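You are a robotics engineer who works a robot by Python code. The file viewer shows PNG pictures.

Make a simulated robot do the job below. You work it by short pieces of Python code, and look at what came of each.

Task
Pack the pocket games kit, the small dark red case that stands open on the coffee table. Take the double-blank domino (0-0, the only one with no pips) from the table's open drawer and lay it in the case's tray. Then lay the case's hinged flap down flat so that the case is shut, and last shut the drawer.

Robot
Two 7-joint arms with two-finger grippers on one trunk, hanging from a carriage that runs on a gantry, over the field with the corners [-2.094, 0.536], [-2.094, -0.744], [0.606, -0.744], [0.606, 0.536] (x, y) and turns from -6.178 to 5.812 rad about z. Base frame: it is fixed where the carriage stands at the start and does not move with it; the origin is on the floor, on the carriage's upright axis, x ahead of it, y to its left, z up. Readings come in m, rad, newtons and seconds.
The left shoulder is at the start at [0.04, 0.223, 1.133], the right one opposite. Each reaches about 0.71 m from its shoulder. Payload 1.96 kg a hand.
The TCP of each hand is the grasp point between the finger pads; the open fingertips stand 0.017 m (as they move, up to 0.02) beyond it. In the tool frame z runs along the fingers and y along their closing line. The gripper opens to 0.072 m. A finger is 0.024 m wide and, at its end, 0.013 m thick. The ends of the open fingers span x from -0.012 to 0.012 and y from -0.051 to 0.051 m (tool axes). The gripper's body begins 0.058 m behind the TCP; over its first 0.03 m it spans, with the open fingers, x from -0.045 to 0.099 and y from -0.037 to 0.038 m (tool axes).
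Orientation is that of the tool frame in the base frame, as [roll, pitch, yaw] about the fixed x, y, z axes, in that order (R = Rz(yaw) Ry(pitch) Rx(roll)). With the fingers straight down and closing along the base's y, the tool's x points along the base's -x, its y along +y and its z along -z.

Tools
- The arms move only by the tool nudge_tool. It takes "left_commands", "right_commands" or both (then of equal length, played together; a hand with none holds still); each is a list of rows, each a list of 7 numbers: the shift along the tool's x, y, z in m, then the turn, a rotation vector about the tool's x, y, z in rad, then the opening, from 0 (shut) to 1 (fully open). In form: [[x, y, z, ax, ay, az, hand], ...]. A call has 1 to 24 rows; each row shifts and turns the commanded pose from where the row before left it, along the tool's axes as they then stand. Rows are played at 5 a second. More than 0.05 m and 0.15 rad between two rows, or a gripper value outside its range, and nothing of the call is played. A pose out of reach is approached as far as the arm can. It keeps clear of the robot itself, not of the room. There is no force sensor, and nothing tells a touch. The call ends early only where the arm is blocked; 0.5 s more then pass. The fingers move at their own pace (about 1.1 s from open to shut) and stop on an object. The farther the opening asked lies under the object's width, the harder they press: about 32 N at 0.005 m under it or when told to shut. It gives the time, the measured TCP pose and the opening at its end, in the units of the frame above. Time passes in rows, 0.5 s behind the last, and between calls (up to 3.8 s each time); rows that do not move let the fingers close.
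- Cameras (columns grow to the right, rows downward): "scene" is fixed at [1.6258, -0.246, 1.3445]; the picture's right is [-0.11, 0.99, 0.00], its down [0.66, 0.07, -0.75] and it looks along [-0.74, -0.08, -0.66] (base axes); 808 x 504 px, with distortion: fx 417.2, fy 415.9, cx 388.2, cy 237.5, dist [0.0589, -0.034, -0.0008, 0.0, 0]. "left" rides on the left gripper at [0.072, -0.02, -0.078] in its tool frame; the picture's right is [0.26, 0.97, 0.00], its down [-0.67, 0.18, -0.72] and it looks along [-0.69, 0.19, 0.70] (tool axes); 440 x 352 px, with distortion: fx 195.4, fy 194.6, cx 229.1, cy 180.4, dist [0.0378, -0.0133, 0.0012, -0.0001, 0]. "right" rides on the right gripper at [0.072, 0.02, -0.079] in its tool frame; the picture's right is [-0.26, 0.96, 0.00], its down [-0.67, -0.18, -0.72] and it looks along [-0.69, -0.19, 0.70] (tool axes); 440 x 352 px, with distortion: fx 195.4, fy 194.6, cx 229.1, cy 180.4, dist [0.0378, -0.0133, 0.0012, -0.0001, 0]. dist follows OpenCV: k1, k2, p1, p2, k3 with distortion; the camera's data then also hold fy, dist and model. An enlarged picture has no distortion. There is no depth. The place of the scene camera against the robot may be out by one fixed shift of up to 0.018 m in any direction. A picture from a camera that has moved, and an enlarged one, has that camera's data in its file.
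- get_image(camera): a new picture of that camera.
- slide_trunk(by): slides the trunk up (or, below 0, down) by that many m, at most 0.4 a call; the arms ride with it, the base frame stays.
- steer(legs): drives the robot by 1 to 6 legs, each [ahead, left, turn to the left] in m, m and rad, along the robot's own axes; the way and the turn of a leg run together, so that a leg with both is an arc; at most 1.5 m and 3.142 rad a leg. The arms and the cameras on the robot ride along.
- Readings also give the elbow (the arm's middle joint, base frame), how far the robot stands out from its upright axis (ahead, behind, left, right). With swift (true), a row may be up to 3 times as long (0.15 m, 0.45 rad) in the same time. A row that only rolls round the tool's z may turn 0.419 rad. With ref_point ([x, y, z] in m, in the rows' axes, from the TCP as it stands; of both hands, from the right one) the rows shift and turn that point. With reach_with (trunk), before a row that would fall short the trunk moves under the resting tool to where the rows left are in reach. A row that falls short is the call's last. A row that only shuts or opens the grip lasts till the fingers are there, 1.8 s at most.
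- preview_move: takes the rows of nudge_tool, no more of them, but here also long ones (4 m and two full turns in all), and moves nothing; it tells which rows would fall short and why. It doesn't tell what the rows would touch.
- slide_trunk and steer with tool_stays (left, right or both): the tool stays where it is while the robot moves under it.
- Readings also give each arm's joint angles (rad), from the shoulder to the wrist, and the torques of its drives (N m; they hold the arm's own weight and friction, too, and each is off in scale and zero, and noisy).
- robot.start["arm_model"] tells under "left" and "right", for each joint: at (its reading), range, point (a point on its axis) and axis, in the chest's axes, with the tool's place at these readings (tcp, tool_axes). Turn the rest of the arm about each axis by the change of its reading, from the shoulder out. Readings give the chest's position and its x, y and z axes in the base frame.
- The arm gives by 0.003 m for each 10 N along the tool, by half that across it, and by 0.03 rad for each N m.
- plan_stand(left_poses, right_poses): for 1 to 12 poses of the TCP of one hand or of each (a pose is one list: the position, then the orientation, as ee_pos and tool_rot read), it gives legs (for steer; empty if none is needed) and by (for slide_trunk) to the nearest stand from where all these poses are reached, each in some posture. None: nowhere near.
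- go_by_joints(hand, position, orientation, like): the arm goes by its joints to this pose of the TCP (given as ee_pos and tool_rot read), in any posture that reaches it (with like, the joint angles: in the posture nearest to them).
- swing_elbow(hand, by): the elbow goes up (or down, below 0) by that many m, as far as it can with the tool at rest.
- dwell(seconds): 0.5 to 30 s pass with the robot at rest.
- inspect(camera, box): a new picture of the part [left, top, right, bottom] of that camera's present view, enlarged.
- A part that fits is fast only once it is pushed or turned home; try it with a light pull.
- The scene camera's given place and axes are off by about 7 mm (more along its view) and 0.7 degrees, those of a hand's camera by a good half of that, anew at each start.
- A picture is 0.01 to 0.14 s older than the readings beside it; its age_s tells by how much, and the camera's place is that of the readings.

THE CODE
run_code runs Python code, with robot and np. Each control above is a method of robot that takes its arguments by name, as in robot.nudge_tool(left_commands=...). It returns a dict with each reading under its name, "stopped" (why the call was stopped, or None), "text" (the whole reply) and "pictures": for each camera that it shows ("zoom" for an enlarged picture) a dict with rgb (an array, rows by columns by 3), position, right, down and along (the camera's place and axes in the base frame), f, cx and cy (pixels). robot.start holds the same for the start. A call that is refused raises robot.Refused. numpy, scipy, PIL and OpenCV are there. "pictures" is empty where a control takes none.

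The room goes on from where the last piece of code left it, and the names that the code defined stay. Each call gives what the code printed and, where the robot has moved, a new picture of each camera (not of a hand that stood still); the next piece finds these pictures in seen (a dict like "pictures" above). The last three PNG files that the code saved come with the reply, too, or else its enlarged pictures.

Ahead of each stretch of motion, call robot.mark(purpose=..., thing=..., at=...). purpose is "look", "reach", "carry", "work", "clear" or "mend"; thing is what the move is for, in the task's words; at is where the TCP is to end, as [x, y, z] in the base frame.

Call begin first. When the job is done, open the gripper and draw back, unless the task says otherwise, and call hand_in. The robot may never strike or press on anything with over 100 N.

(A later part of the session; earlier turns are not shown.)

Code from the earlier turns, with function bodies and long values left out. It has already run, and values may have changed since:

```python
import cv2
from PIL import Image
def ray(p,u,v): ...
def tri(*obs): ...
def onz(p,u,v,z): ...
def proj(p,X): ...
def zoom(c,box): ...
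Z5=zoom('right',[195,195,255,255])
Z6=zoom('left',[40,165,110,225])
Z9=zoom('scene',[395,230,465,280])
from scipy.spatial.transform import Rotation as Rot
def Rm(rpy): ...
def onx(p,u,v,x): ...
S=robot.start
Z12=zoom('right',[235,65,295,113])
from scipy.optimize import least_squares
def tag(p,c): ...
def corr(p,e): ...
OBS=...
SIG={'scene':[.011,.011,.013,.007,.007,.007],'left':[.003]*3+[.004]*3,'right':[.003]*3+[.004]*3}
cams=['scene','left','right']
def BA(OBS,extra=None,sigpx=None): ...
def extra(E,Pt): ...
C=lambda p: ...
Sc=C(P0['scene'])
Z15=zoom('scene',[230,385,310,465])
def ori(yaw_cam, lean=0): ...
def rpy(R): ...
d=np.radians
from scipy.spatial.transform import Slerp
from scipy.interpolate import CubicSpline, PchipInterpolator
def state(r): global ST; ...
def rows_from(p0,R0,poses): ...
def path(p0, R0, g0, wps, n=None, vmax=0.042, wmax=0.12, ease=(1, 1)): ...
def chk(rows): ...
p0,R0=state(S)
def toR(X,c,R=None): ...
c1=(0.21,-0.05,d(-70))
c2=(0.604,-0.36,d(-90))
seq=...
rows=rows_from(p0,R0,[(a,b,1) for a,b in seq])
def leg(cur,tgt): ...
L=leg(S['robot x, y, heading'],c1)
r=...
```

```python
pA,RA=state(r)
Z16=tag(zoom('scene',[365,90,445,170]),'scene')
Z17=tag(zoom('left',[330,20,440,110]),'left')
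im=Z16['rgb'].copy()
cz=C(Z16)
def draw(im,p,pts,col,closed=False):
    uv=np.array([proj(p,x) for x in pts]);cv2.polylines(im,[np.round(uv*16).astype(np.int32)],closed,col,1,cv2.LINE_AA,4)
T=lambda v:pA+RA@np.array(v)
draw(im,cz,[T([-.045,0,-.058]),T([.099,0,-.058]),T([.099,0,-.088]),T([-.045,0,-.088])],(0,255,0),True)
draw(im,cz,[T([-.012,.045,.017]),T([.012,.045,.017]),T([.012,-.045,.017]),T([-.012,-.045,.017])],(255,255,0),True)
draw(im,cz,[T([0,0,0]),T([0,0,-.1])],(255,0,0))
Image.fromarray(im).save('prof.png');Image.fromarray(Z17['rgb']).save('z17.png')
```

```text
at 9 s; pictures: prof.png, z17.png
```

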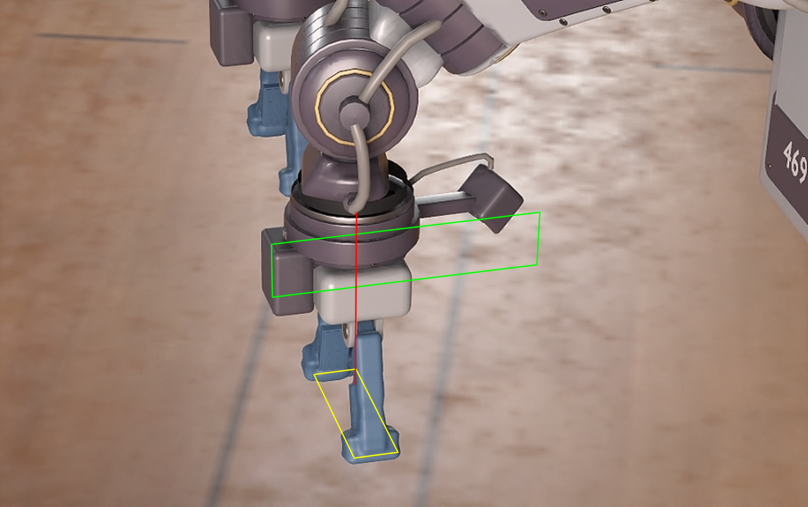

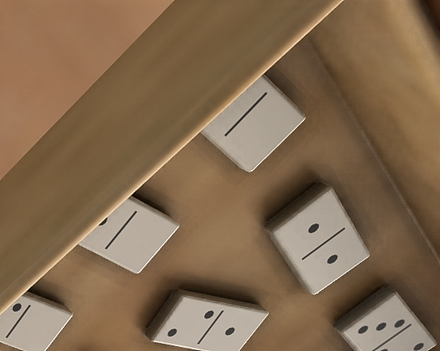

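```python
def go(wps,n=None,**kw):
    global CMD
    p,R,g=CMD
    ps=path(p,R,g,wps,n,**kw);rows=rows_from(p,R,ps);chk(rows)
    r=robot.nudge_tool(left_commands=rows)
    CMD=(np.array(ps[-1][0]),ps[-1][1],ps[-1][2])
    pm,Rmm=state(r)
    print('stopped',r['stopped'],'t',r['time_s'],'pos',pm,'err',pm-CMD[0],'rot err',Rot.from_matrix(Rmm@CMD[1].T).as_rotvec(),'w',r['left_gripper_width'])
    print('q',r['left_joint angles'],'tau',r['left_joint torques'],'elbow',r['left_elbow'])
    return r
CMD=(pA,RA,1.0)
Rg=ori(d(96.4))
r=go([([0.55,-0.265,0.485],Rg,0.82),([0.588,-0.243,0.412],Rg,0.80)])
print(r['text'])
Z18=tag(zoom('left',[150,30,330,174]),'left')
Z19=tag(zoom('scene',[390,205,470,285]),'scene')
```

```text
rows 11 max step 0.042 max turn 0.036
stopped None t 11.7 pos [ 0.5869 -0.2444  0.4109] err [-0.0011 -0.0014 -0.0011] rot err [ 0.0008 -0.0075  0.0005] w 0.0572
q [2.077, 0.492, 0.183, 2.026, 0.4, -0.021, -0.606] tau [12.66, -1.74, 2.14, -1.27, 0.22, 0.31, -0.14] elbow [0.6235, -0.1667, 0.8413]
time_s: 11.7
left_ee_pos: [0.5869, -0.2444, 0.4109]
left_tool_rot: [3.134, 0.0, 1.683]
left_gripper_width: 0.0572
left_joint angles: [2.077, 0.492, 0.183, 2.026, 0.4, -0.021, -0.606]
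left_joint torques: [12.66, -1.74, 2.14, -1.27, 0.22, 0.31, -0.14]
left_elbow: [0.6235, -0.1667, 0.8413]
right_ee_pos: [0.0523, -0.4605, 0.6199]
right_tool_rot: [3.141, 0.0, 1.929]
right_gripper_width: 0.0721
right_joint angles: [2.84, 0.152, -0.161, 2.152, 0.122, -0.661, -0.274]
right_joint torques: [8.87, -2.5, 0.5, -3.79, 0.01, -0.02, -0.04]
right_elbow: [0.0154, -0.2732, 0.9881]
left joints allow a turn about the tool's z of: [2.618, -3.84]
trunk travel left (down, up): [-0.077, 0.763]
robot x, y, heading: [0.2103, -0.0445, -1.215]
stands out: [0.376, 0.094, 0.409, 0.346]
chest position: [0.2131, -0.0469, 0.7533]
chest axes: [[0.3496, -0.9369, -0.0001], [0.9369, 0.3496, 0.0001], [0.0, -0.0001, 1.0]]
at 12 s; pictures: scene, left, 034_zoom.png, 035_zoom.png
```

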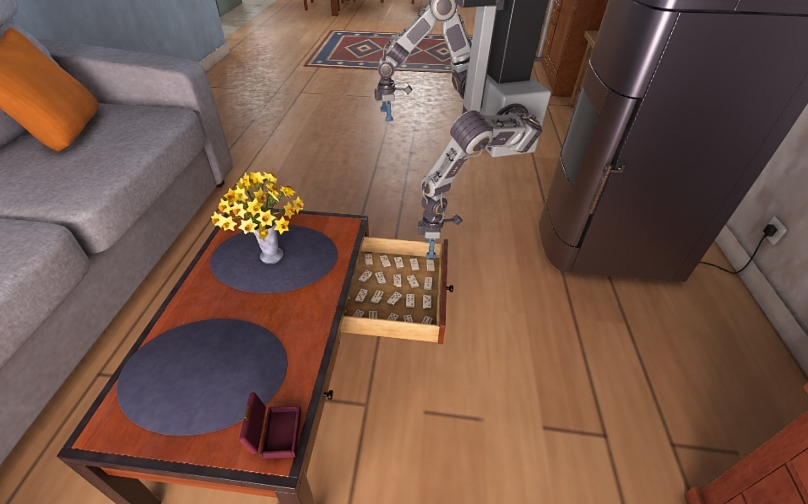

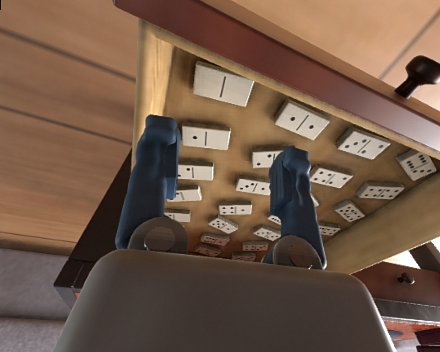

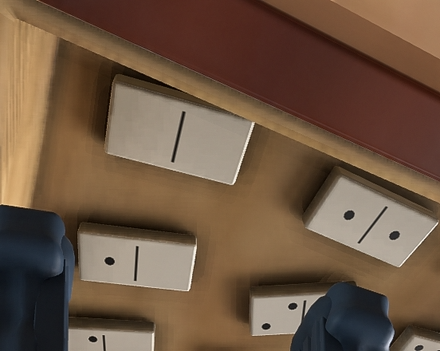

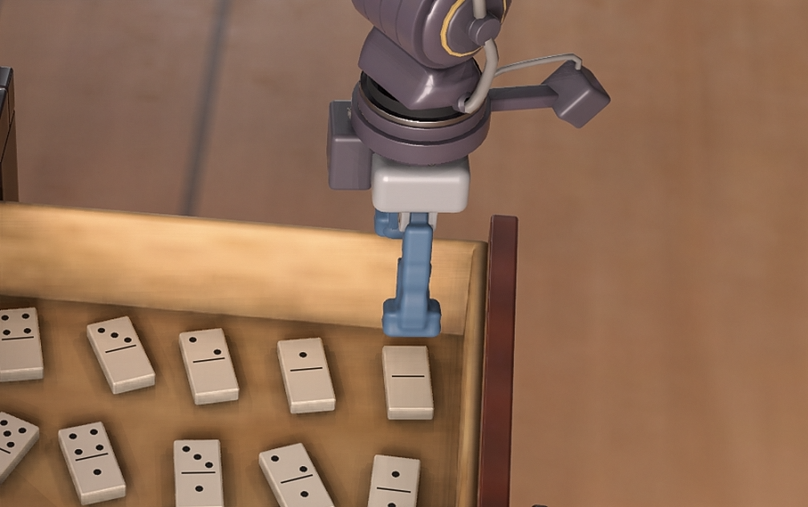

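```python
pB,RB=state(r)
PB=tag(dict(seen['left']),'left')
Z20=tag(zoom('left',[125,10,235,98]),'left')
Z21=tag(zoom('left',[110,190,210,270]),'left')
Z22=tag(zoom('left',[250,205,340,277]),'left')
```

```text
at 12 s; pictures: 037_zoom.png, 038_zoom.png, 039_zoom.png
```

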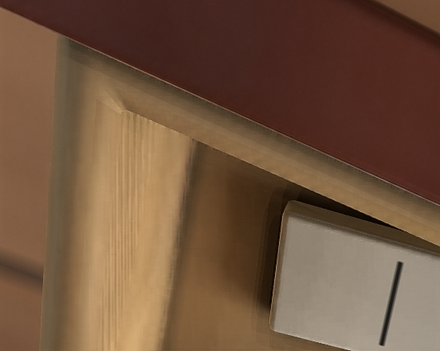

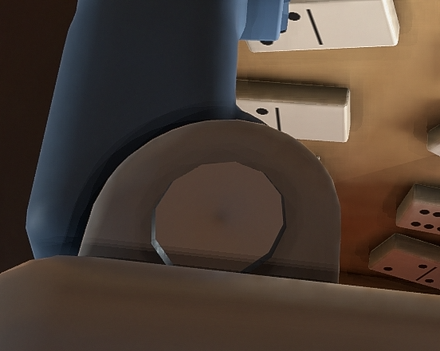

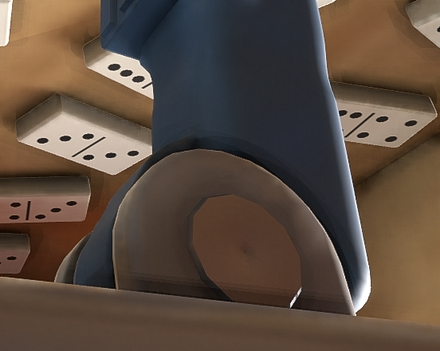

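```python
OBS['blank'].append((Z18,178,137))
OBS['blank'].append((Z17,246,114.5))
OBS['1-0'].append((Z18,136.5,263.5)); OBS['1-0'].append((Z17,121.5,230))
OBS['1-0pip'].append((Z18,109.5,261))
OBS['1-1'].append((Z18,373,225)); OBS['1-1'].append((Z17,323.5,244))
OBS['wallcorner_in'].append((Z20,123,111))
OBS['bl_a']=[(Z9,384.5,348.5),(Z20,383,345),(Z17,225.5,135.5),(Z12,165.5,211.5)]
OBS['bl_b']=[(Z9,436,349),(Z20,400,262),(Z17,266.5,93.5),(Z12,198.5,200)]
OBS['piv1']=[(Z21,221,217),(Z21,221,217.001)]
OBS['piv2']=[(Z22,246,250),(Z22,246,250.001)]
piv={k:OBS.pop(k) for k in('piv1','piv2')}
def BA(OBS,extra=None,nx=0,x0=None):
    names=list(OBS)
    X0=np.concatenate([np.zeros(18)]+[tri(*OBS[n])[0] for n in names]+([np.array(x0,float)] if nx else []))
    def res(x):
        E={c:x[6*i:6*i+6] for i,c in enumerate(cams)}
        Pt={n:x[18+3*i:21+3*i] for i,n in enumerate(names)}
        r=[E[c]/np.array(SIG[c]) for c in cams]
        for n in names:
            s=4. if n in('latch','c1','c2','c3','c4') else (2. if n in('knob','front top far','tabcorner_near','tabinner_near','wallcorner_in') else 1.)
            for p,u,v in OBS[n]:
                s2=np.hypot(s,p['f']*0.0008) if p['cam']=='left' else s
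                r.append((proj(corr(p,E[p['cam']]),Pt[n])-[u,v])/s2)
        if extra: r+=extra(E,Pt,x[len(x)-nx:])
        return np.concatenate([np.atleast_1d(a) for a in r])
    o=least_squares(res,X0,loss='soft_l1',f_scale=2,x_scale=0.001)
    x=o.x
    return {c:x[6*i:6*i+6] for i,c in enumerate(cams)},{n:x[18+3*i:21+3*i] for i,n in enumerate(names)},o
def extra2(E,Pt,y):
    r=extra(E,Pt)
    r.append((proj(corr(Z21,E['left']),pB+RB@[y[0],-y[1],y[2]])-[221,217])/2.5)
    r.append((proj(corr(Z22,E['left']),pB+RB@[y[0],y[1],y[2]])-[246,250])/2.5)
    r.append([(y[1]-0.025)/0.0003,(y[2]+0.047)/0.002])
    # fingertip seen by the scene camera
    r.append((proj(corr(Z19,E['scene']),pB+RB@[0,0.040,0.011])-[412,318])/np.array([2,8]))
    return r
E,Pt,o=BA(OBS,extra2,3,[0.012,0.025,-0.047])
print(o.cost,o.x[-3:]);print(E)
for n in Pt: print(n,Pt[n],[np.round(proj(corr(p,E[p['cam']]),Pt[n])-[u,v],1).tolist() for p,u,v in OBS[n]])
zt=Pt['blank'][2]
print('corners hand',[onz(C(Z18),u,v,zt) for u,v in((114,79),(105,152),(233,185),(254,124))])
print('line dir',np.degrees(np.arctan2(*(Pt['bl_b']-Pt['bl_a'])[[1,0]])))
print('wall foot',[onz(C(Z20),u,v,zt-0.009) for u,v in((196,142),(163,350))])
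print('wall top in',[onz(C(Z20),u,v,0.366) for u,v in((123,111),(108,350))],'out',[onz(C(Z20),u,v,0.364) for u,v in((57,36),(41,350))])
```

```text
29.685930703548387 [ 0.0089  0.0249 -0.0488]
{'scene': array([-0.0014, -0.0056,  0.0073,  0.0032, -0.0154, -0.0082]), 'left': array([-0.0019, -0.001 ,  0.0007, -0.0039,  0.0066, -0.0016]), 'right': array([ 0.    , -0.0015,  0.0012,  0.0051,  0.0044, -0.0037])}
blank [ 0.5806 -0.2393  0.3122] [[0.4, 0.1], [-0.2, -0.8], [0.3, 0.0], [0.4, 0.7], [-0.3, -0.1]]
1-0 [ 0.5824 -0.2954  0.3124] [[-0.2, 0.5], [0.2, -0.4], [0.4, -0.4], [0.0, 0.4], [-0.1, -0.1]]
1-0pip [ 0.5711 -0.2984  0.3124] [[-0.4, 0.4], [0.5, -0.3], [0.3, -0.5], [-0.0, 0.1]]
1-1 [ 0.6666 -0.2422  0.312 ] [[0.5, -0.4], [0.9, 2.2], [-0.7, 2.7], [-0.5, 0.0], [-0.5, -0.6]]
3-1 [ 0.6658 -0.3461  0.3119] [[-0.4, -0.8], [0.4, 0.8], [0.6, -0.1]]
6-1 [ 0.7458 -0.402   0.3117] [[0.6, -1.1], [0.1, 1.1], [-1.2, 1.0]]
knob [ 0.7058 -0.1679  0.3384] [[0.2, -0.1], [-0.7, -0.3], [0.1, 0.5]]
ftn_out [ 0.5209 -0.1871  0.3834] [[-0.3, -0.3], [-0.5, -0.4], [1.6, 1.6]]
ftn_in [ 0.521  -0.2013  0.3827] [[-0.1, 0.1], [0.7, 0.7], [-0.2, -2.1]]
fbn_out [ 0.5204 -0.187   0.298 ] [[0.0, 0.2], [0.2, -0.4]]
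wallcorner_in [ 0.5341 -0.2097  0.3687] [[-1.3, -1.2], [-3.7, 2.0], [0.4, -1.3]]
front top far [ 0.8901 -0.1941  0.3821] [[0.1, -0.0], [-0.2, 0.0]]
latch [ 1.2556 -0.5835  0.5193] [[1.1, 0.8], [0.2, -2.2], [-2.9, 1.8]]
c1 [ 1.2908 -0.4882  0.4389] [[-0.7, -0.2], [2.3, -2.8], [-0.8, 1.5]]
c2 [ 1.2999 -0.5565  0.4413] [[0.5, 0.2], [-0.6, -1.4], [-0.9, 1.3]]
c3 [ 1.2042 -0.5729  0.4422] [[1.3, 0.8], [-0.3, 0.4], [-2.3, -0.2]]
c4 [ 1.1929 -0.5065  0.4427] [[-1.6, -0.7], [2.2, -0.0], [1.5, -0.6]]
tabcorner_near [ 0.4688 -0.4736  0.4163] [[2.0, 0.6], [-2.1, 0.7]]
tabinner_near [ 0.4876 -0.4962  0.4176] [[-1.0, -0.3], [1.0, -0.4]]
bl_a [ 0.5818 -0.2481  0.3124] [[0.2, 0.4], [-0.7, 0.1], [0.3, -0.1], [-0.1, 0.5]]
bl_b [ 0.5794 -0.2306  0.3123] [[0.0, -0.2], [0.9, 0.7], [0.1, -0.7], [-0.3, -1.4]]
corners hand [array([ 0.5544, -0.2298,  0.3122]), array([ 0.5576, -0.2539,  0.3122]), array([ 0.6061, -0.2479,  0.3122]), array([ 0.6034, -0.2252,  0.3122])]
line dir 97.66322392499518
wall foot [array([ 0.5346, -0.2277,  0.3032]), array([ 0.5353, -0.2721,  0.3032])]
wall top in [array([ 0.5335, -0.2106,  0.366 ]), array([ 0.5353, -0.2431,  0.366 ])] out [array([ 0.5246, -0.2064,  0.364 ]), array([ 0.5251, -0.2481,  0.364 ])]
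at 12 s; pictures: none, as the robot has not moved
```

```python
robot.mark(purpose='reach',thing='double-blank domino',at=[0.583,-0.240,0.323])
Rg=ori(d(96.4))
r=go([([0.5865,-0.2395,0.385],Rg,0.80),([0.586,-0.2395,0.345],Rg,0.80)],n=4,ease=(1,1))
pC,RC=state(r)
Z23=tag(zoom('left',[120,60,320,220]),'left')
Z24=tag(zoom('left',[125,85,225,165]),'left')
Z25=tag(zoom('scene',[400,225,465,285]),'scene')
```

```text
rows 4 max step 0.0233 max turn 0.0
stopped None t 13.0 pos [ 0.5866 -0.2398  0.3463] err [ 0.0006 -0.0003  0.0013] rot err [ 0.0035 -0.0042  0.0015] w 0.0572
q [1.815, 0.459, 0.206, 1.857, 0.314, 0.056, -0.627] tau [12.15, -1.93, 2.22, -1.46, 0.12, 0.32, -0.14] elbow [0.6203, -0.1906, 0.7855]
at 13 s; pictures: scene, left, 041_zoom.png, 042_zoom.png, 043_zoom.png
```

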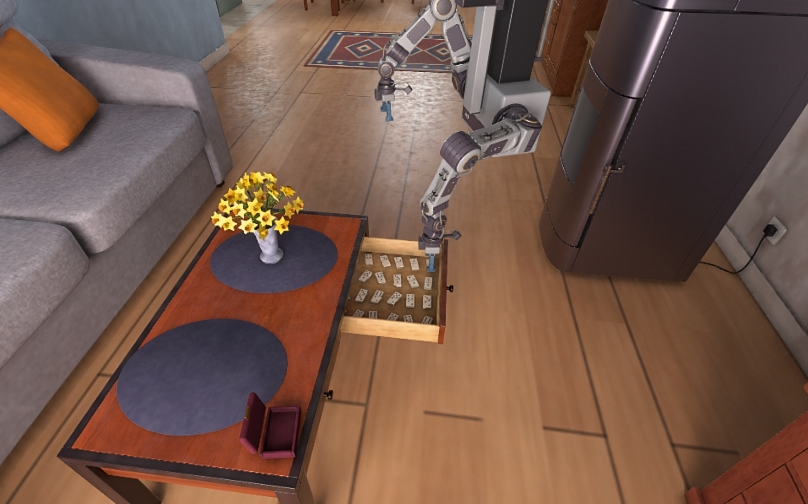

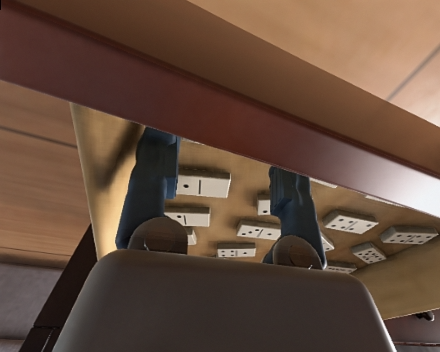

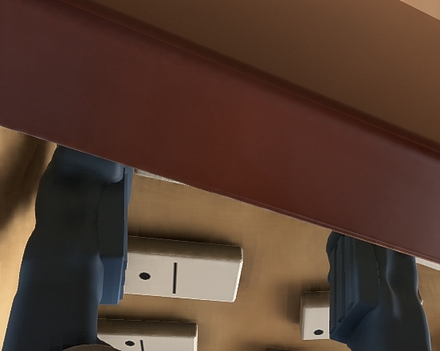

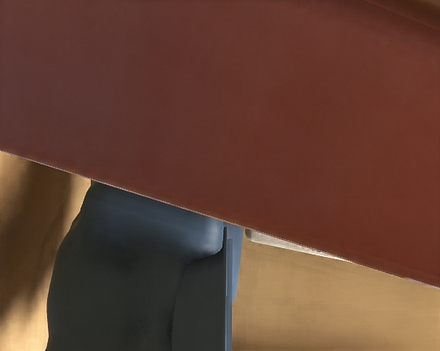

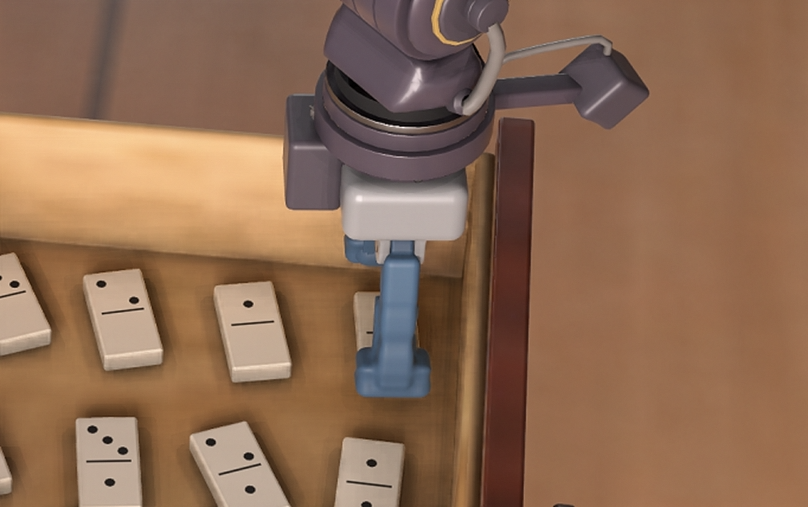

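```python
OBS['1-0'].append((Z23,175,278)); OBS['1-0pip'].append((Z23,145,276))
E,Pt,o=BA(OBS,extra2,3,[0.012,0.025,-0.047])
print(o.cost,o.x[-3:]);print(E)
for n in ('blank','1-0','1-0pip','wallcorner_in','ftn_in'): print(n,Pt[n],[np.round(proj(corr(p,E[p['cam']]),Pt[n])-[u,v],1).tolist() for p,u,v in OBS[n]])
zt=Pt['blank'][2]
print('corner now',onz(C(Z24),250,238,zt),'before',onz(C(Z18),105,152,zt))
print('hand-only triangulation', tri((C(Z18),109.5,261),(C(Z23),145,276)), tri((C(Z18),136.5,263.5),(C(Z23),175,278)))
def intool(p,u,v,pp,RR,ax,val):
    o_,d_=ray(C(p),u,v);o_=RR.T@(o_-pp);d_=RR.T@d_
    return o_+d_*(val-o_[ax])/d_[ax]
print('tip1 in/out',[intool(Z18,u,v,pB,RB,0,0.012) for u,v in((66,228),(64,262))],'tip2',[intool(Z18,u,v,pB,RB,0,0.012) for u,v in((345,284),(389,298),(386,333))])
print('wall foot now',onz(C(Z23),0,235,zt-.009))
a=Z25['rgb'].copy()
for sy in(-1,1):
    draw(a,C(Z25),[pC+RC@np.array(v) for v in([-.012,sy*.046,.011],[.012,sy*.046,.011],[.012,sy*.030,.019],[-.012,sy*.030,.019])],(255,255,0),True)
Image.fromarray(a).save('a.png')
b=cv2.resize(PB['rgb'],None,fx=1,fy=1).copy()
b=(255*(b/255.)**0.6).astype(np.uint8)[100:210,130:330]
b=cv2.resize(b,None,fx=5,fy=5,interpolation=cv2.INTER_CUBIC)
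def draw2(im,p,pts,col,off,s):
    uv=np.array([(proj(p,x)-off+0.5)*s-0.5 for x in pts]);cv2.polylines(im,[np.round(uv*16).astype(np.int32)],True,col,1,cv2.LINE_AA,4)
for sy in(-1,1):
    draw2(b,C(PB),[pB+RB@np.array(v) for v in([.012,sy*.046,.008],[.012,sy*.043,.0185],[.012,sy*.0295,.0195],[.012,sy*.028,.008])],(255,255,0),np.array([130,100]),5)
    draw2(b,C(PB),[pB+RB@np.array(v) for v in([.012,sy*.0295,.0195],[-.012,sy*.0295,.0195],[-.012,sy*.028,.008],[.012,sy*.028,.008])],(255,0,0),np.array([130,100]),5)
Image.fromarray(b).save('b.png')
```

```text
34.06648460134235 [ 0.0089  0.0249 -0.0487]
{'scene': array([-0.0017, -0.0049,  0.008 ,  0.004 , -0.0151, -0.0081]), 'left': array([-0.002 , -0.0011,  0.0008, -0.0037,  0.0067, -0.0017]), 'right': array([ 0.    , -0.0014,  0.0011,  0.0053,  0.0044, -0.0037])}
blank [ 0.5804 -0.2392  0.3125] [[0.4, 0.2], [-0.2, -0.8], [0.3, 0.2], [0.0, 0.8], [0.1, -0.0]]
1-0 [ 0.582  -0.2954  0.3128] [[-0.3, 0.0], [0.1, -0.5], [0.0, -0.6], [-0.8, 0.9], [0.0, 0.1], [1.5, -1.1]]
1-0pip [ 0.5708 -0.2983  0.3129] [[-0.5, 0.0], [0.4, -0.2], [-0.1, -0.5], [-0.7, 0.7], [1.1, -1.3]]
wallcorner_in [ 0.5341 -0.2096  0.3691] [[-1.1, -0.8], [-3.5, 2.4], [0.2, -1.3]]
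ftn_in [ 0.5207 -0.2012  0.383 ] [[-0.1, 0.1], [0.7, 0.7], [-0.3, -2.0]]
corner now [ 0.5575 -0.2544  0.3125] before [ 0.5576 -0.2537  0.3125]
hand-only triangulation (array([ 0.5705, -0.2959,  0.3158]), [0.0003, 0.0003]) (array([ 0.5814, -0.293 ,  0.3157]), [0.0004, 0.0004])
tip1 in/out [array([ 0.012 , -0.0313,  0.0144]), array([ 0.012 , -0.0295,  0.0022])] tip2 [array([0.012 , 0.0362, 0.0191]), array([0.012 , 0.0481, 0.0175]), array([0.012 , 0.0426, 0.0027])]
wall foot now [ 0.5158 -0.3071  0.3035]
at 13 s; pictures: a.png, b.png
```

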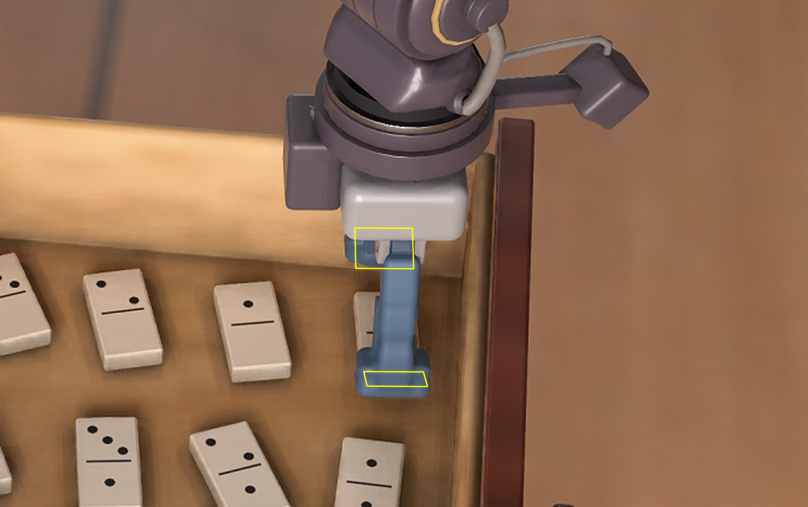

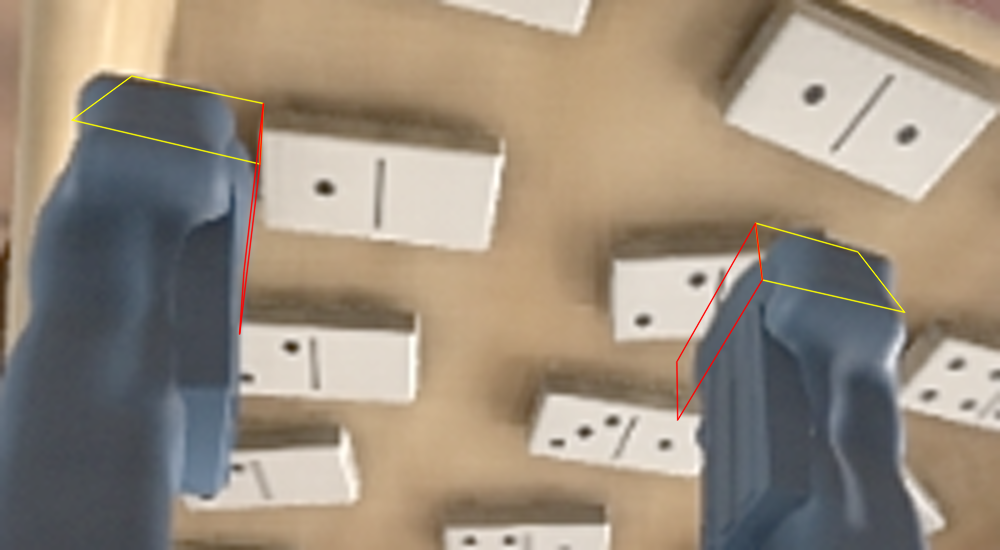

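```python
r=go([([0.5838,-0.2392,0.337],Rg,0.80),([0.5833,-0.2392,0.3230],Rg,0.80)],n=4)
def grip(g):
    global CMD
    r=robot.nudge_tool(left_commands=[[0,0,0,0,0,0,g]]);CMD=(CMD[0],CMD[1],g);pm,_=state(r)
    print('grip',r['stopped'],'w',r['left_gripper_width'],'pos',pm,'tau',r['left_joint torques']);return r
if r['stopped'] is None and r['left_ee_pos'][2]<0.3265:
    r=grip(0.5)
Z26=tag(zoom('scene',[400,225,465,285]),'scene')
```

```text
rows 4 max step 0.0077 max turn 0.0
stopped None t 14.2 pos [ 0.584  -0.24    0.3255] err [ 0.0007 -0.0008  0.0025] rot err [ 0.0015 -0.0045  0.0015] w 0.0573
q [1.731, 0.438, 0.22, 1.792, 0.29, 0.07, -0.625] tau [11.84, -0.69, 1.57, -1.62, 0.11, 0.4, -0.17] elbow [0.617, -0.1944, 0.7671]
grip None w 0.0501 pos [ 0.5836 -0.2402  0.326 ] tau [12.2, -1.05, 1.37, -1.42, 0.4, 0.48, -0.18]
at 15 s; pictures: scene, left, 047_zoom.png
```

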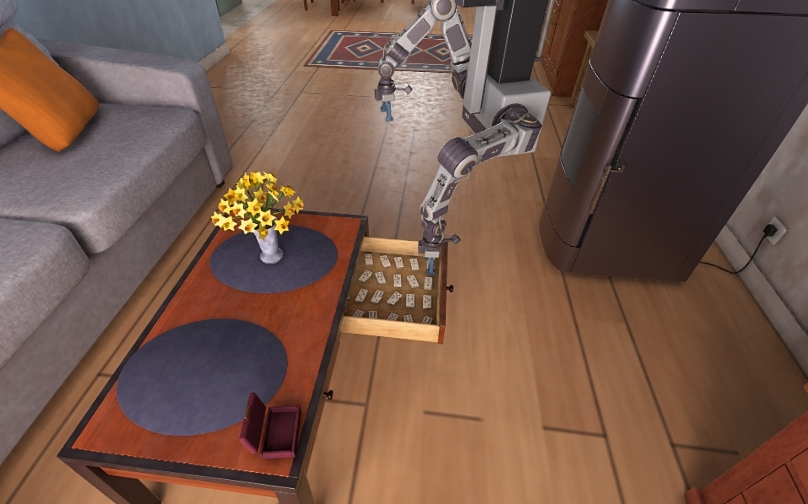

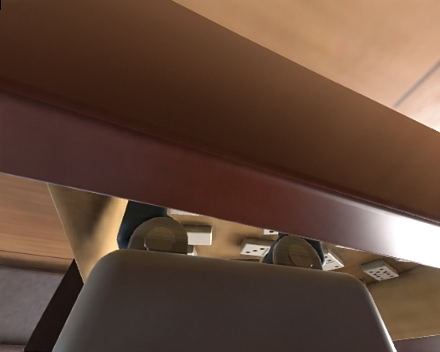

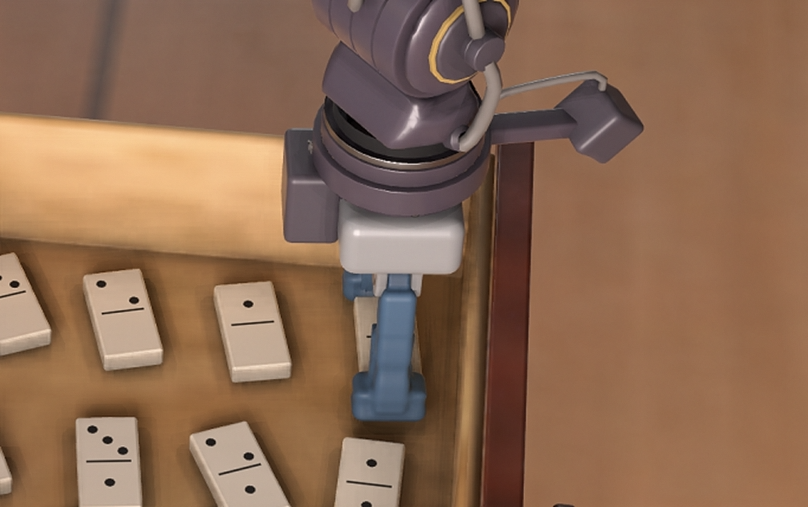

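```python
robot.mark(purpose='carry',thing='double-blank domino',at=[1.246,-0.526,0.442])
r=go([([0.586,-0.2400,0.36],Rg,0.5),([0.592,-0.2400,0.44],Rg,0.5)],n=5)
pD,RD=state(r)
Z27=tag(zoom('left',[135,85,315,229]),'left')
Z28=tag(zoom('scene',[400,205,470,285]),'scene')
```

```text
rows 5 max step 0.0391 max turn 0.0
stopped None t 16.4 pos [ 0.5925 -0.2395  0.4399] err [ 0.0005  0.0005 -0.0001] rot err [-0.0011  0.0005  0.0005] w 0.0501
q [2.215, 0.52, 0.143, 2.096, 0.424, -0.077, -0.623] tau [12.38, -3.33, 2.78, -1.82, 0.25, 0.13, -0.13] elbow [0.6261, -0.1512, 0.8649]
at 16 s; pictures: scene, left, 050_zoom.png, 051_zoom.png
```

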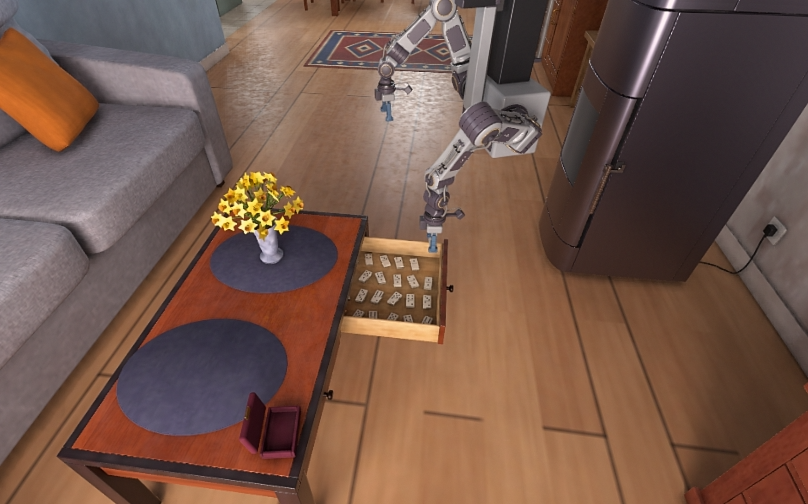

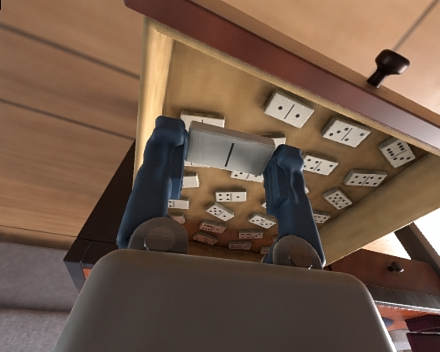

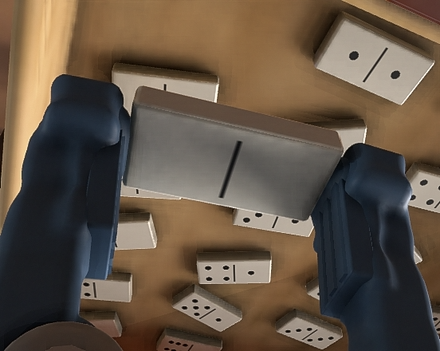

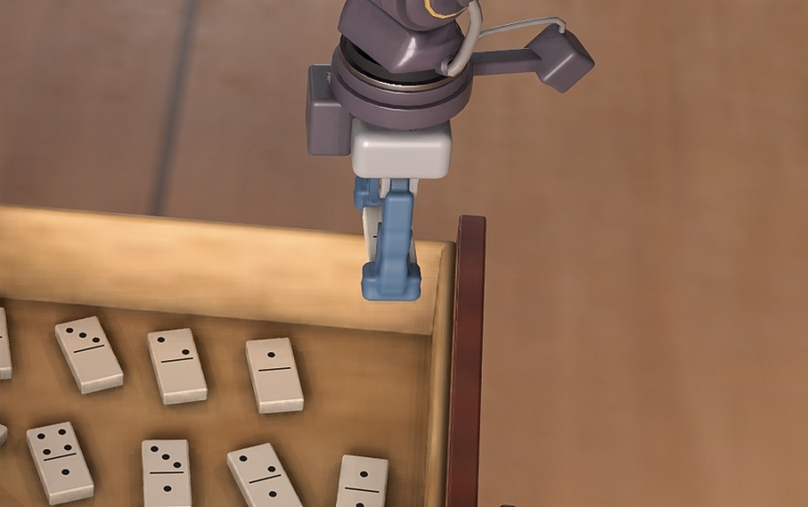

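```python
def base(r):
    ax=np.array(r['chest axes']);c=np.array(r['chest position'])
    return c,ax
cur=r['robot x, y, heading'];c2=(0.600,-0.36,d(-90))
Rz=lambda a:Rot.from_euler('z',a).as_matrix()
def at_stand(X,R,frm,to):
    A=Rz(to[2]-frm[2]);return A@(np.array(X)-[frm[0],frm[1],0])+[to[0],to[1],0],A@R
Xc,Rc=at_stand([1.238,-0.520,0.58],ori(d(99.5)),c2,cur);print(Xc)
wps=[([0.72,-0.17,0.525],ori(d(108)),0.5),(Xc,Rc,0.5)]
rows=rows_from(CMD[0],CMD[1],path(*CMD,wps));pv=robot.preview_move(left_commands=rows)['text'];print(pv)
if 'every row' in pv:
    r=go(wps)
    if r['stopped'] is None and r['left_gripper_width']>0.046:
        L=leg(r['robot x, y, heading'],c2);print(L)
        r=robot.steer(legs=[L]);print(r['text'])
        pE,RE=state(r);CMD=(pE,RE,0.5)
```

```text
[0.8641 0.0278 0.58  ]
every row is in reach
rows 12 max step 0.0446 max turn 0.05
stopped None t 19.3 pos [0.863  0.0291 0.5804] err [-0.0011  0.0013  0.0004] rot err [-0.0003  0.0005  0.0006] w 0.0501
q [2.782, 0.74, -1.241, 1.496, -0.192, -0.836, -1.019] tau [5.83, -12.25, -0.58, -5.55, 0.25, 0.22, -0.15] elbow [0.6443, -0.0051, 0.914]
[0.381509371604794, 0.32955232880265417, -0.3557963267948965]
time_s: 22.6
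left_ee_pos: [1.2271, -0.5186, 0.581]
left_tool_rot: [-3.141, 0.001, 1.737]
left_gripper_width: 0.0501
left_joint angles: [2.784, 0.74, -1.239, 1.496, -0.19, -0.838, -1.018]
left_joint torques: [5.0, -12.4, -0.3, -5.48, 0.25, 0.18, -0.19]
left_elbow: [1.0091, -0.471, 0.9136]
right_ee_pos: [0.298, -0.6945, 0.6193]
right_tool_rot: [3.141, 0.002, 1.571]
right_gripper_width: 0.0721
right_joint angles: [2.841, 0.152, -0.161, 2.152, 0.122, -0.663, -0.274]
right_joint torques: [8.6, -2.61, 0.59, -3.84, 0.04, -0.09, -0.02]
right_elbow: [0.3273, -0.5025, 0.9907]
trunk travel left (down, up): [-0.076, 0.764]
robot x, y, heading: [0.5884, -0.3622, -1.571]
stands out: [0.377, 0.094, 0.682, 0.346]
chest position: [0.5931, -0.3627, 0.7534]
chest axes: [[-0.0002, -1.0, 0.0004], [1.0, -0.0002, 0.0002], [-0.0002, 0.0004, 1.0]]
at 23 s; pictures: scene, right, left
```

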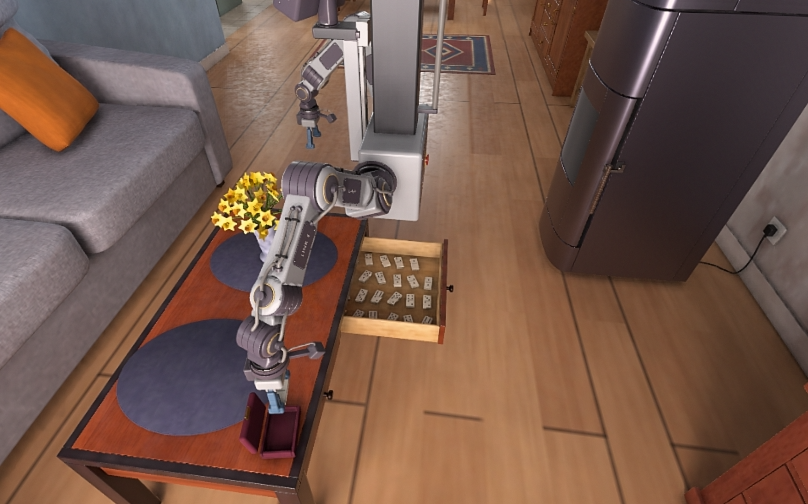

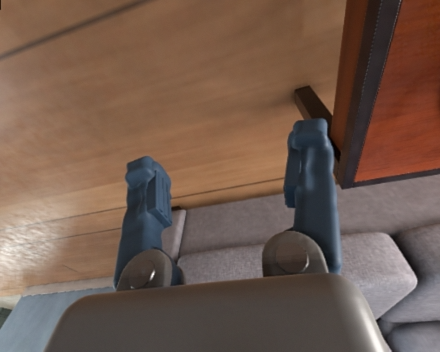

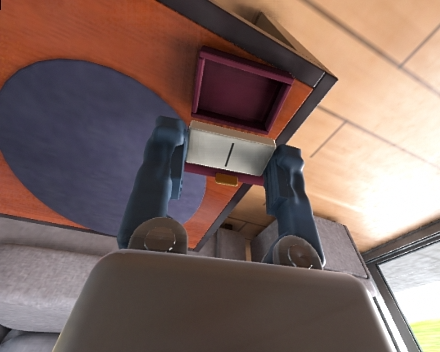

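```python
def bright(Z,name,g=0.55,s=2):
    a=(255*(Z['rgb']/255.)**g).astype(np.uint8);a=cv2.resize(a,None,fx=s,fy=s,interpolation=cv2.INTER_CUBIC);Image.fromarray(a).save(name)
Z29=tag(zoom('left',[180,38,305,138]),'left');bright(Z29,'z29.png')
Z30=tag(zoom('scene',[230,375,320,465]),'scene');bright(Z30,'z30.png',s=1)
Z31=tag(zoom('left',[175,140,285,200]),'left');bright(Z31,'z31.png')
```

```text
at 23 s; pictures: z29.png, z30.png, z31.png
```

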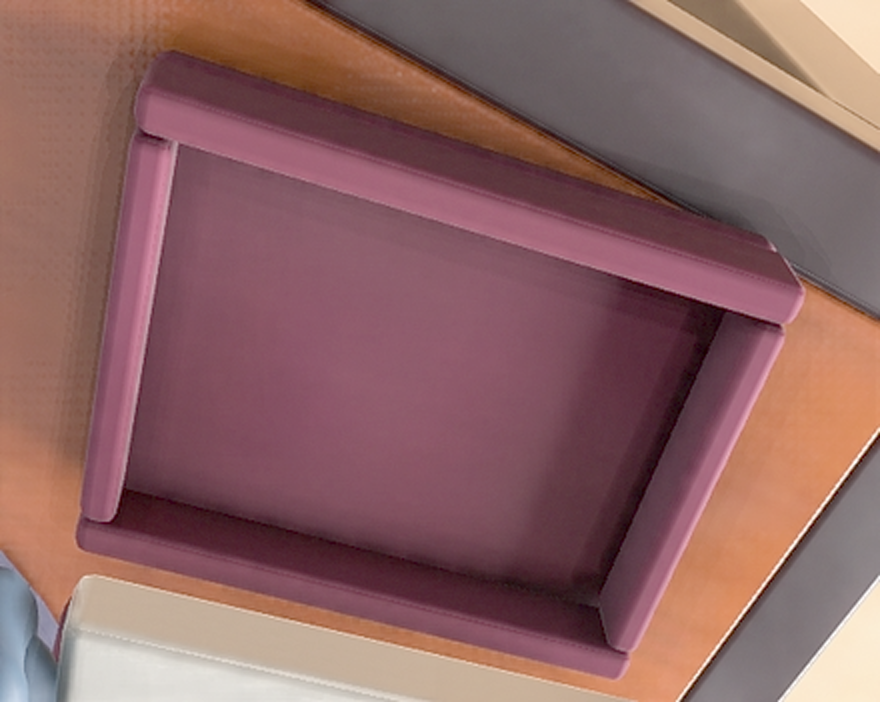

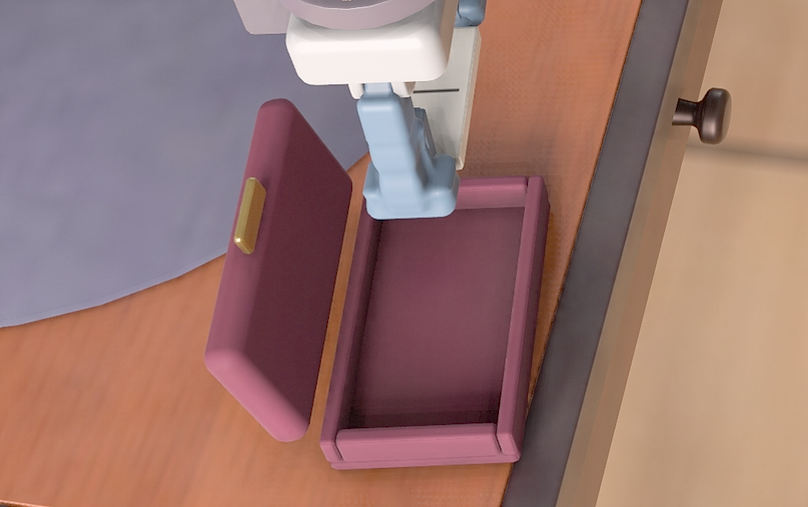

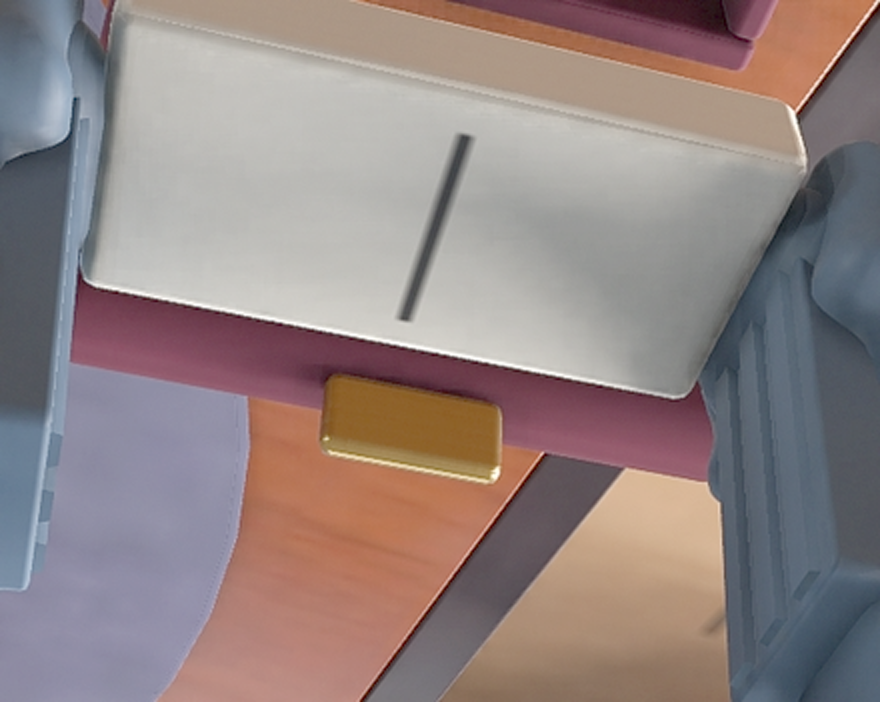

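```python
h=lambda u,v:((u+.5)/2-.5,(v+.5)/2-.5)
for k in('c1','c2','c3','c4'): OBS.pop(k,None)
OBS['Jnf']=[(Z29,*h(157,136)),(Z15,575,139)]
OBS['Jff']=[(Z29,*h(771,324)),(Z15,539.5,419)]
OBS['Jfb']=[(Z29,*h(621,651)),(Z15,358,425)]
OBS['Jnb']=[(Z29,*h(99,520)),(Z15,408,144)]
OBS['domline']=[(Z31,*h(466,135)),(Z30,459,90)]
OBS['latch_far']=[(Z31,*h(493,476)),(Z15,247,207)]
OBS['latch_near']=[(Z31,*h(326,446)),(Z15,262,140)]
OBS['tabcorner_far']=[(Z5,326,193),(Z6,345,242),(tag(dict(seen['left']),'left'),337,78)]
def extra3(E,Pt,y):
    r=extra2(E,Pt,y)
    zs=np.array([Pt[k][2] for k in('Jnf','Jff','Jfb','Jnb')]);r.append((zs-zs.mean())/0.0005)
    return r
OBS.pop('tabcorner_far')
E,Pt,o=BA(OBS,extra3,3,[0.012,0.025,-0.047])
print(o.cost,o.x[-3:]);print(E)
for n in ('blank','Jnf','Jff','Jfb','Jnb','domline','latch','latch_far','latch_near','knob','ftn_out','tabcorner_near'): print(n,Pt[n],[np.round(proj(corr(p,E[p['cam']]),Pt[n])-[u,v],1).tolist() for p,u,v in OBS[n]])
print('domline in tool',RE.T@(Pt['domline']-pE))
zr=np.mean([Pt[k][2] for k in('Jnf','Jff','Jfb','Jnb')])
ua=(Pt['Jff']+Pt['Jfb']-Pt['Jnf']-Pt['Jnb']);ua[2]=0;ua/=np.linalg.norm(ua);va=np.cross([0,0,1],ua)
cc=np.mean([Pt[k] for k in('Jnf','Jff','Jfb','Jnb')],0);print('centre',cc,'yaw',np.degrees(np.arctan2(ua[1],ua[0])))
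cf=lambda X:np.array([(X-cc)@ua,(X-cc)@va,X[2]])
for k in('Jnf','Jff','Jfb','Jnb','latch_far','latch_near'):print(k,cf(Pt[k]))
print('near wall inner',[cf(onz(C(Z29),*h(u,v),zr-0.002)) for u,v in((177,145),(119,510))])
print('near wall outer',[cf(onz(C(Z29),*h(u,v),zr-0.002)) for u,v in((134,145),(82,505))])
print('far wall inner top',[cf(onz(C(Z29),*h(u,v),zr-0.002)) for u,v in((757,328),(612,640))])
print('far wall outer',[cf(onz(C(Z29),*h(u,v),zr-0.002)) for u,v in((784,335),(638,647))])
for zf in(0.418,0.420,0.422,0.424,0.426): print(zf,'far floor edge',[cf(onz(C(Z29),*h(u,v),zf)) for u,v in((724,313),(599,604))],'scene near floor',cf(onz(C(Z15),490,173,zf)))
```

```text
38.97405095271412 [ 0.0096  0.0249 -0.048 ]
{'scene': array([-0.0014, -0.0079,  0.0058,  0.0014, -0.0152, -0.0092]), 'left': array([-0.0018, -0.0021,  0.0009, -0.0045,  0.0071, -0.0018]), 'right': array([-0.    , -0.002 ,  0.0002,  0.0046,  0.0044, -0.0027])}
blank [ 0.5805 -0.2388  0.3118] [[0.4, 0.2], [-0.2, -0.9], [0.4, 0.2], [0.1, 0.9], [0.1, -0.0]]
Jnf [ 1.194  -0.5114  0.4407] [[-0.4, -0.1], [-0.1, 0.5]]
Jff [ 1.2863 -0.4958  0.44  ] [[1.0, 0.3], [-0.2, -0.8]]
Jfb [ 1.2962 -0.553   0.4406] [[-0.9, 0.9], [0.8, 0.5]]
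Jnb [ 1.2036 -0.5685  0.4408] [[-1.7, 0.6], [0.6, 1.4]]
domline [ 1.2236 -0.5088  0.566 ] [[0.2, -0.3], [-0.5, -0.4]]
latch [ 1.2558 -0.5836  0.519 ] [[1.3, 1.0], [0.6, -2.8], [-4.0, 2.0]]
latch_far [ 1.2653 -0.5844  0.5196] [[0.1, -0.1], [-0.1, -0.1]]
latch_near [ 1.2436 -0.5882  0.5194] [[0.7, -0.6], [-0.5, -0.6]]
knob [ 0.7057 -0.1673  0.3382] [[0.1, -0.1], [-0.6, -0.4], [0.2, 0.7]]
ftn_out [ 0.5206 -0.1866  0.3832] [[-0.3, -0.3], [-0.6, -0.5], [1.7, 1.7]]
tabcorner_near [ 0.4684 -0.4735  0.4155] [[2.1, 0.6], [-2.1, 0.7]]
domline in tool [ 0.0102 -0.0018  0.015 ]
centre [ 1.245  -0.5322  0.4405] yaw 9.549946236165038
Jnf [-0.0469  0.029   0.4407]
Jff [0.0467 0.029  0.44  ]
Jfb [ 0.047  -0.029   0.4406]
Jnb [-0.0469 -0.029   0.4408]
latch_far [ 0.0114 -0.0548  0.5196]
latch_near [-0.0107 -0.055   0.5194]
near wall inner [array([-0.0439,  0.028 ,  0.4385]), array([-0.0435, -0.0272,  0.4385])]
near wall outer [array([-0.0497,  0.0264,  0.4385]), array([-0.0495, -0.0279,  0.4385])]
far wall inner top [array([0.0452, 0.0275, 0.4385]), array([ 0.0455, -0.028 ,  0.4385])]
far wall outer [array([0.0496, 0.0277, 0.4385]), array([ 0.0506, -0.0281,  0.4385])]
0.418 far floor edge [array([0.0466, 0.0225, 0.418 ]), array([ 0.0477, -0.0323,  0.418 ])] scene near floor [-0.0471 -0.0045  0.418 ]
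0.42 far floor edge [array([0.0459, 0.0231, 0.42  ]), array([ 0.047 , -0.0313,  0.42  ])] scene near floor [-0.0461 -0.004   0.42  ]
0.422 far floor edge [array([0.0452, 0.0236, 0.422 ]), array([ 0.0463, -0.0303,  0.422 ])] scene near floor [-0.0452 -0.0035  0.422 ]
0.424 far floor edge [array([0.0445, 0.0242, 0.424 ]), array([ 0.0456, -0.0293,  0.424 ])] scene near floor [-0.0442 -0.003   0.424 ]
0.426 far floor edge [array([0.0438, 0.0247, 0.426 ]), array([ 0.0449, -0.0283,  0.426 ])] scene near floor [-0.0432 -0.0026  0.426 ]
at 23 s; pictures: none, as the robot has not moved
```

```python
def extra4(E,Pt,y):
    r=extra3(E,Pt,y)
    r.append([(RE.T@(Pt['domline']-pE))[1]/0.0004])
    return r
E,Pt,o=BA(OBS,extra4,3,[0.012,0.025,-0.047])
print(o.cost,o.x[-3:]);print(E);print('domline in tool',RE.T@(Pt['domline']-pE))
ua=(Pt['Jff']+Pt['Jfb']-Pt['Jnf']-Pt['Jnb']);ua[2]=0;ua/=np.linalg.norm(ua);va=np.cross([0,0,1],ua)
cc=np.mean([Pt[k] for k in('Jnf','Jff','Jfb','Jnb')],0);yaw=np.arctan2(ua[1],ua[0]);print('centre',cc,'yaw',np.degrees(yaw))
print('domino corners in tool',[intool(Z31,*h(u,v),pE,RE,2,0.0148) for u,v in((113,10),(80,283),(690,402),(806,168),(466,135),(404,320))])
W=lambda u,v,z:np.r_[(cc+u*ua+v*va)[:2],z]
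Rp=ori(yaw+np.pi/2)
robot.mark(purpose='carry',thing='double-blank domino',at=W(0,0.006,0.447).tolist())
r=go([(W(-0.002,0.009,0.54),Rp,0.5),(W(0,0.007,0.474),Rp,0.5)],n=6)
pF,RF=state(r)
Z32=tag(zoom('left',[130,70,350,246]),'left');bright(Z32,'z32.png')
Z33=tag(zoom('scene',[230,375,320,465]),'scene');bright(Z33,'z33.png',s=1)
```

```text
43.36375482089122 [ 0.011   0.0245 -0.0481]
{'scene': array([-0.0014, -0.0073,  0.0048,  0.0014, -0.0151, -0.0096]), 'left': array([-0.0013, -0.0026,  0.001 , -0.0053,  0.0071, -0.0021]), 'right': array([ 0.0001, -0.0021,  0.0001,  0.0045,  0.0047, -0.0028])}
domline in tool [ 0.0101 -0.0012  0.0161]
centre [ 1.2456 -0.5322  0.4392] yaw 9.57946723280081
domino corners in tool [array([ 0.0142, -0.0264,  0.0148]), array([-0.0097, -0.0259,  0.0148]), array([-0.0093,  0.0235,  0.0148]), array([0.0147, 0.0225, 0.0148]), array([ 0.0109, -0.0015,  0.0148]), array([-0.0068, -0.0013,  0.0148])]
rows 6 max step 0.0272 max turn 0.001
stopped None t 24.4 pos [ 1.2438 -0.5252  0.4723] err [-0.0006  0.0001 -0.0017] rot err [ 0.0009  0.0008 -0.001 ] w 0.0501
q [2.508, 1.038, -0.991, 1.286, -0.15, -0.703, -1.023] tau [6.09, -12.23, -0.63, -4.96, 0.12, 0.32, -0.19] elbow [1.0521, -0.4791, 0.8366]
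at 24 s; pictures: scene, left, z32.png, z33.png
```

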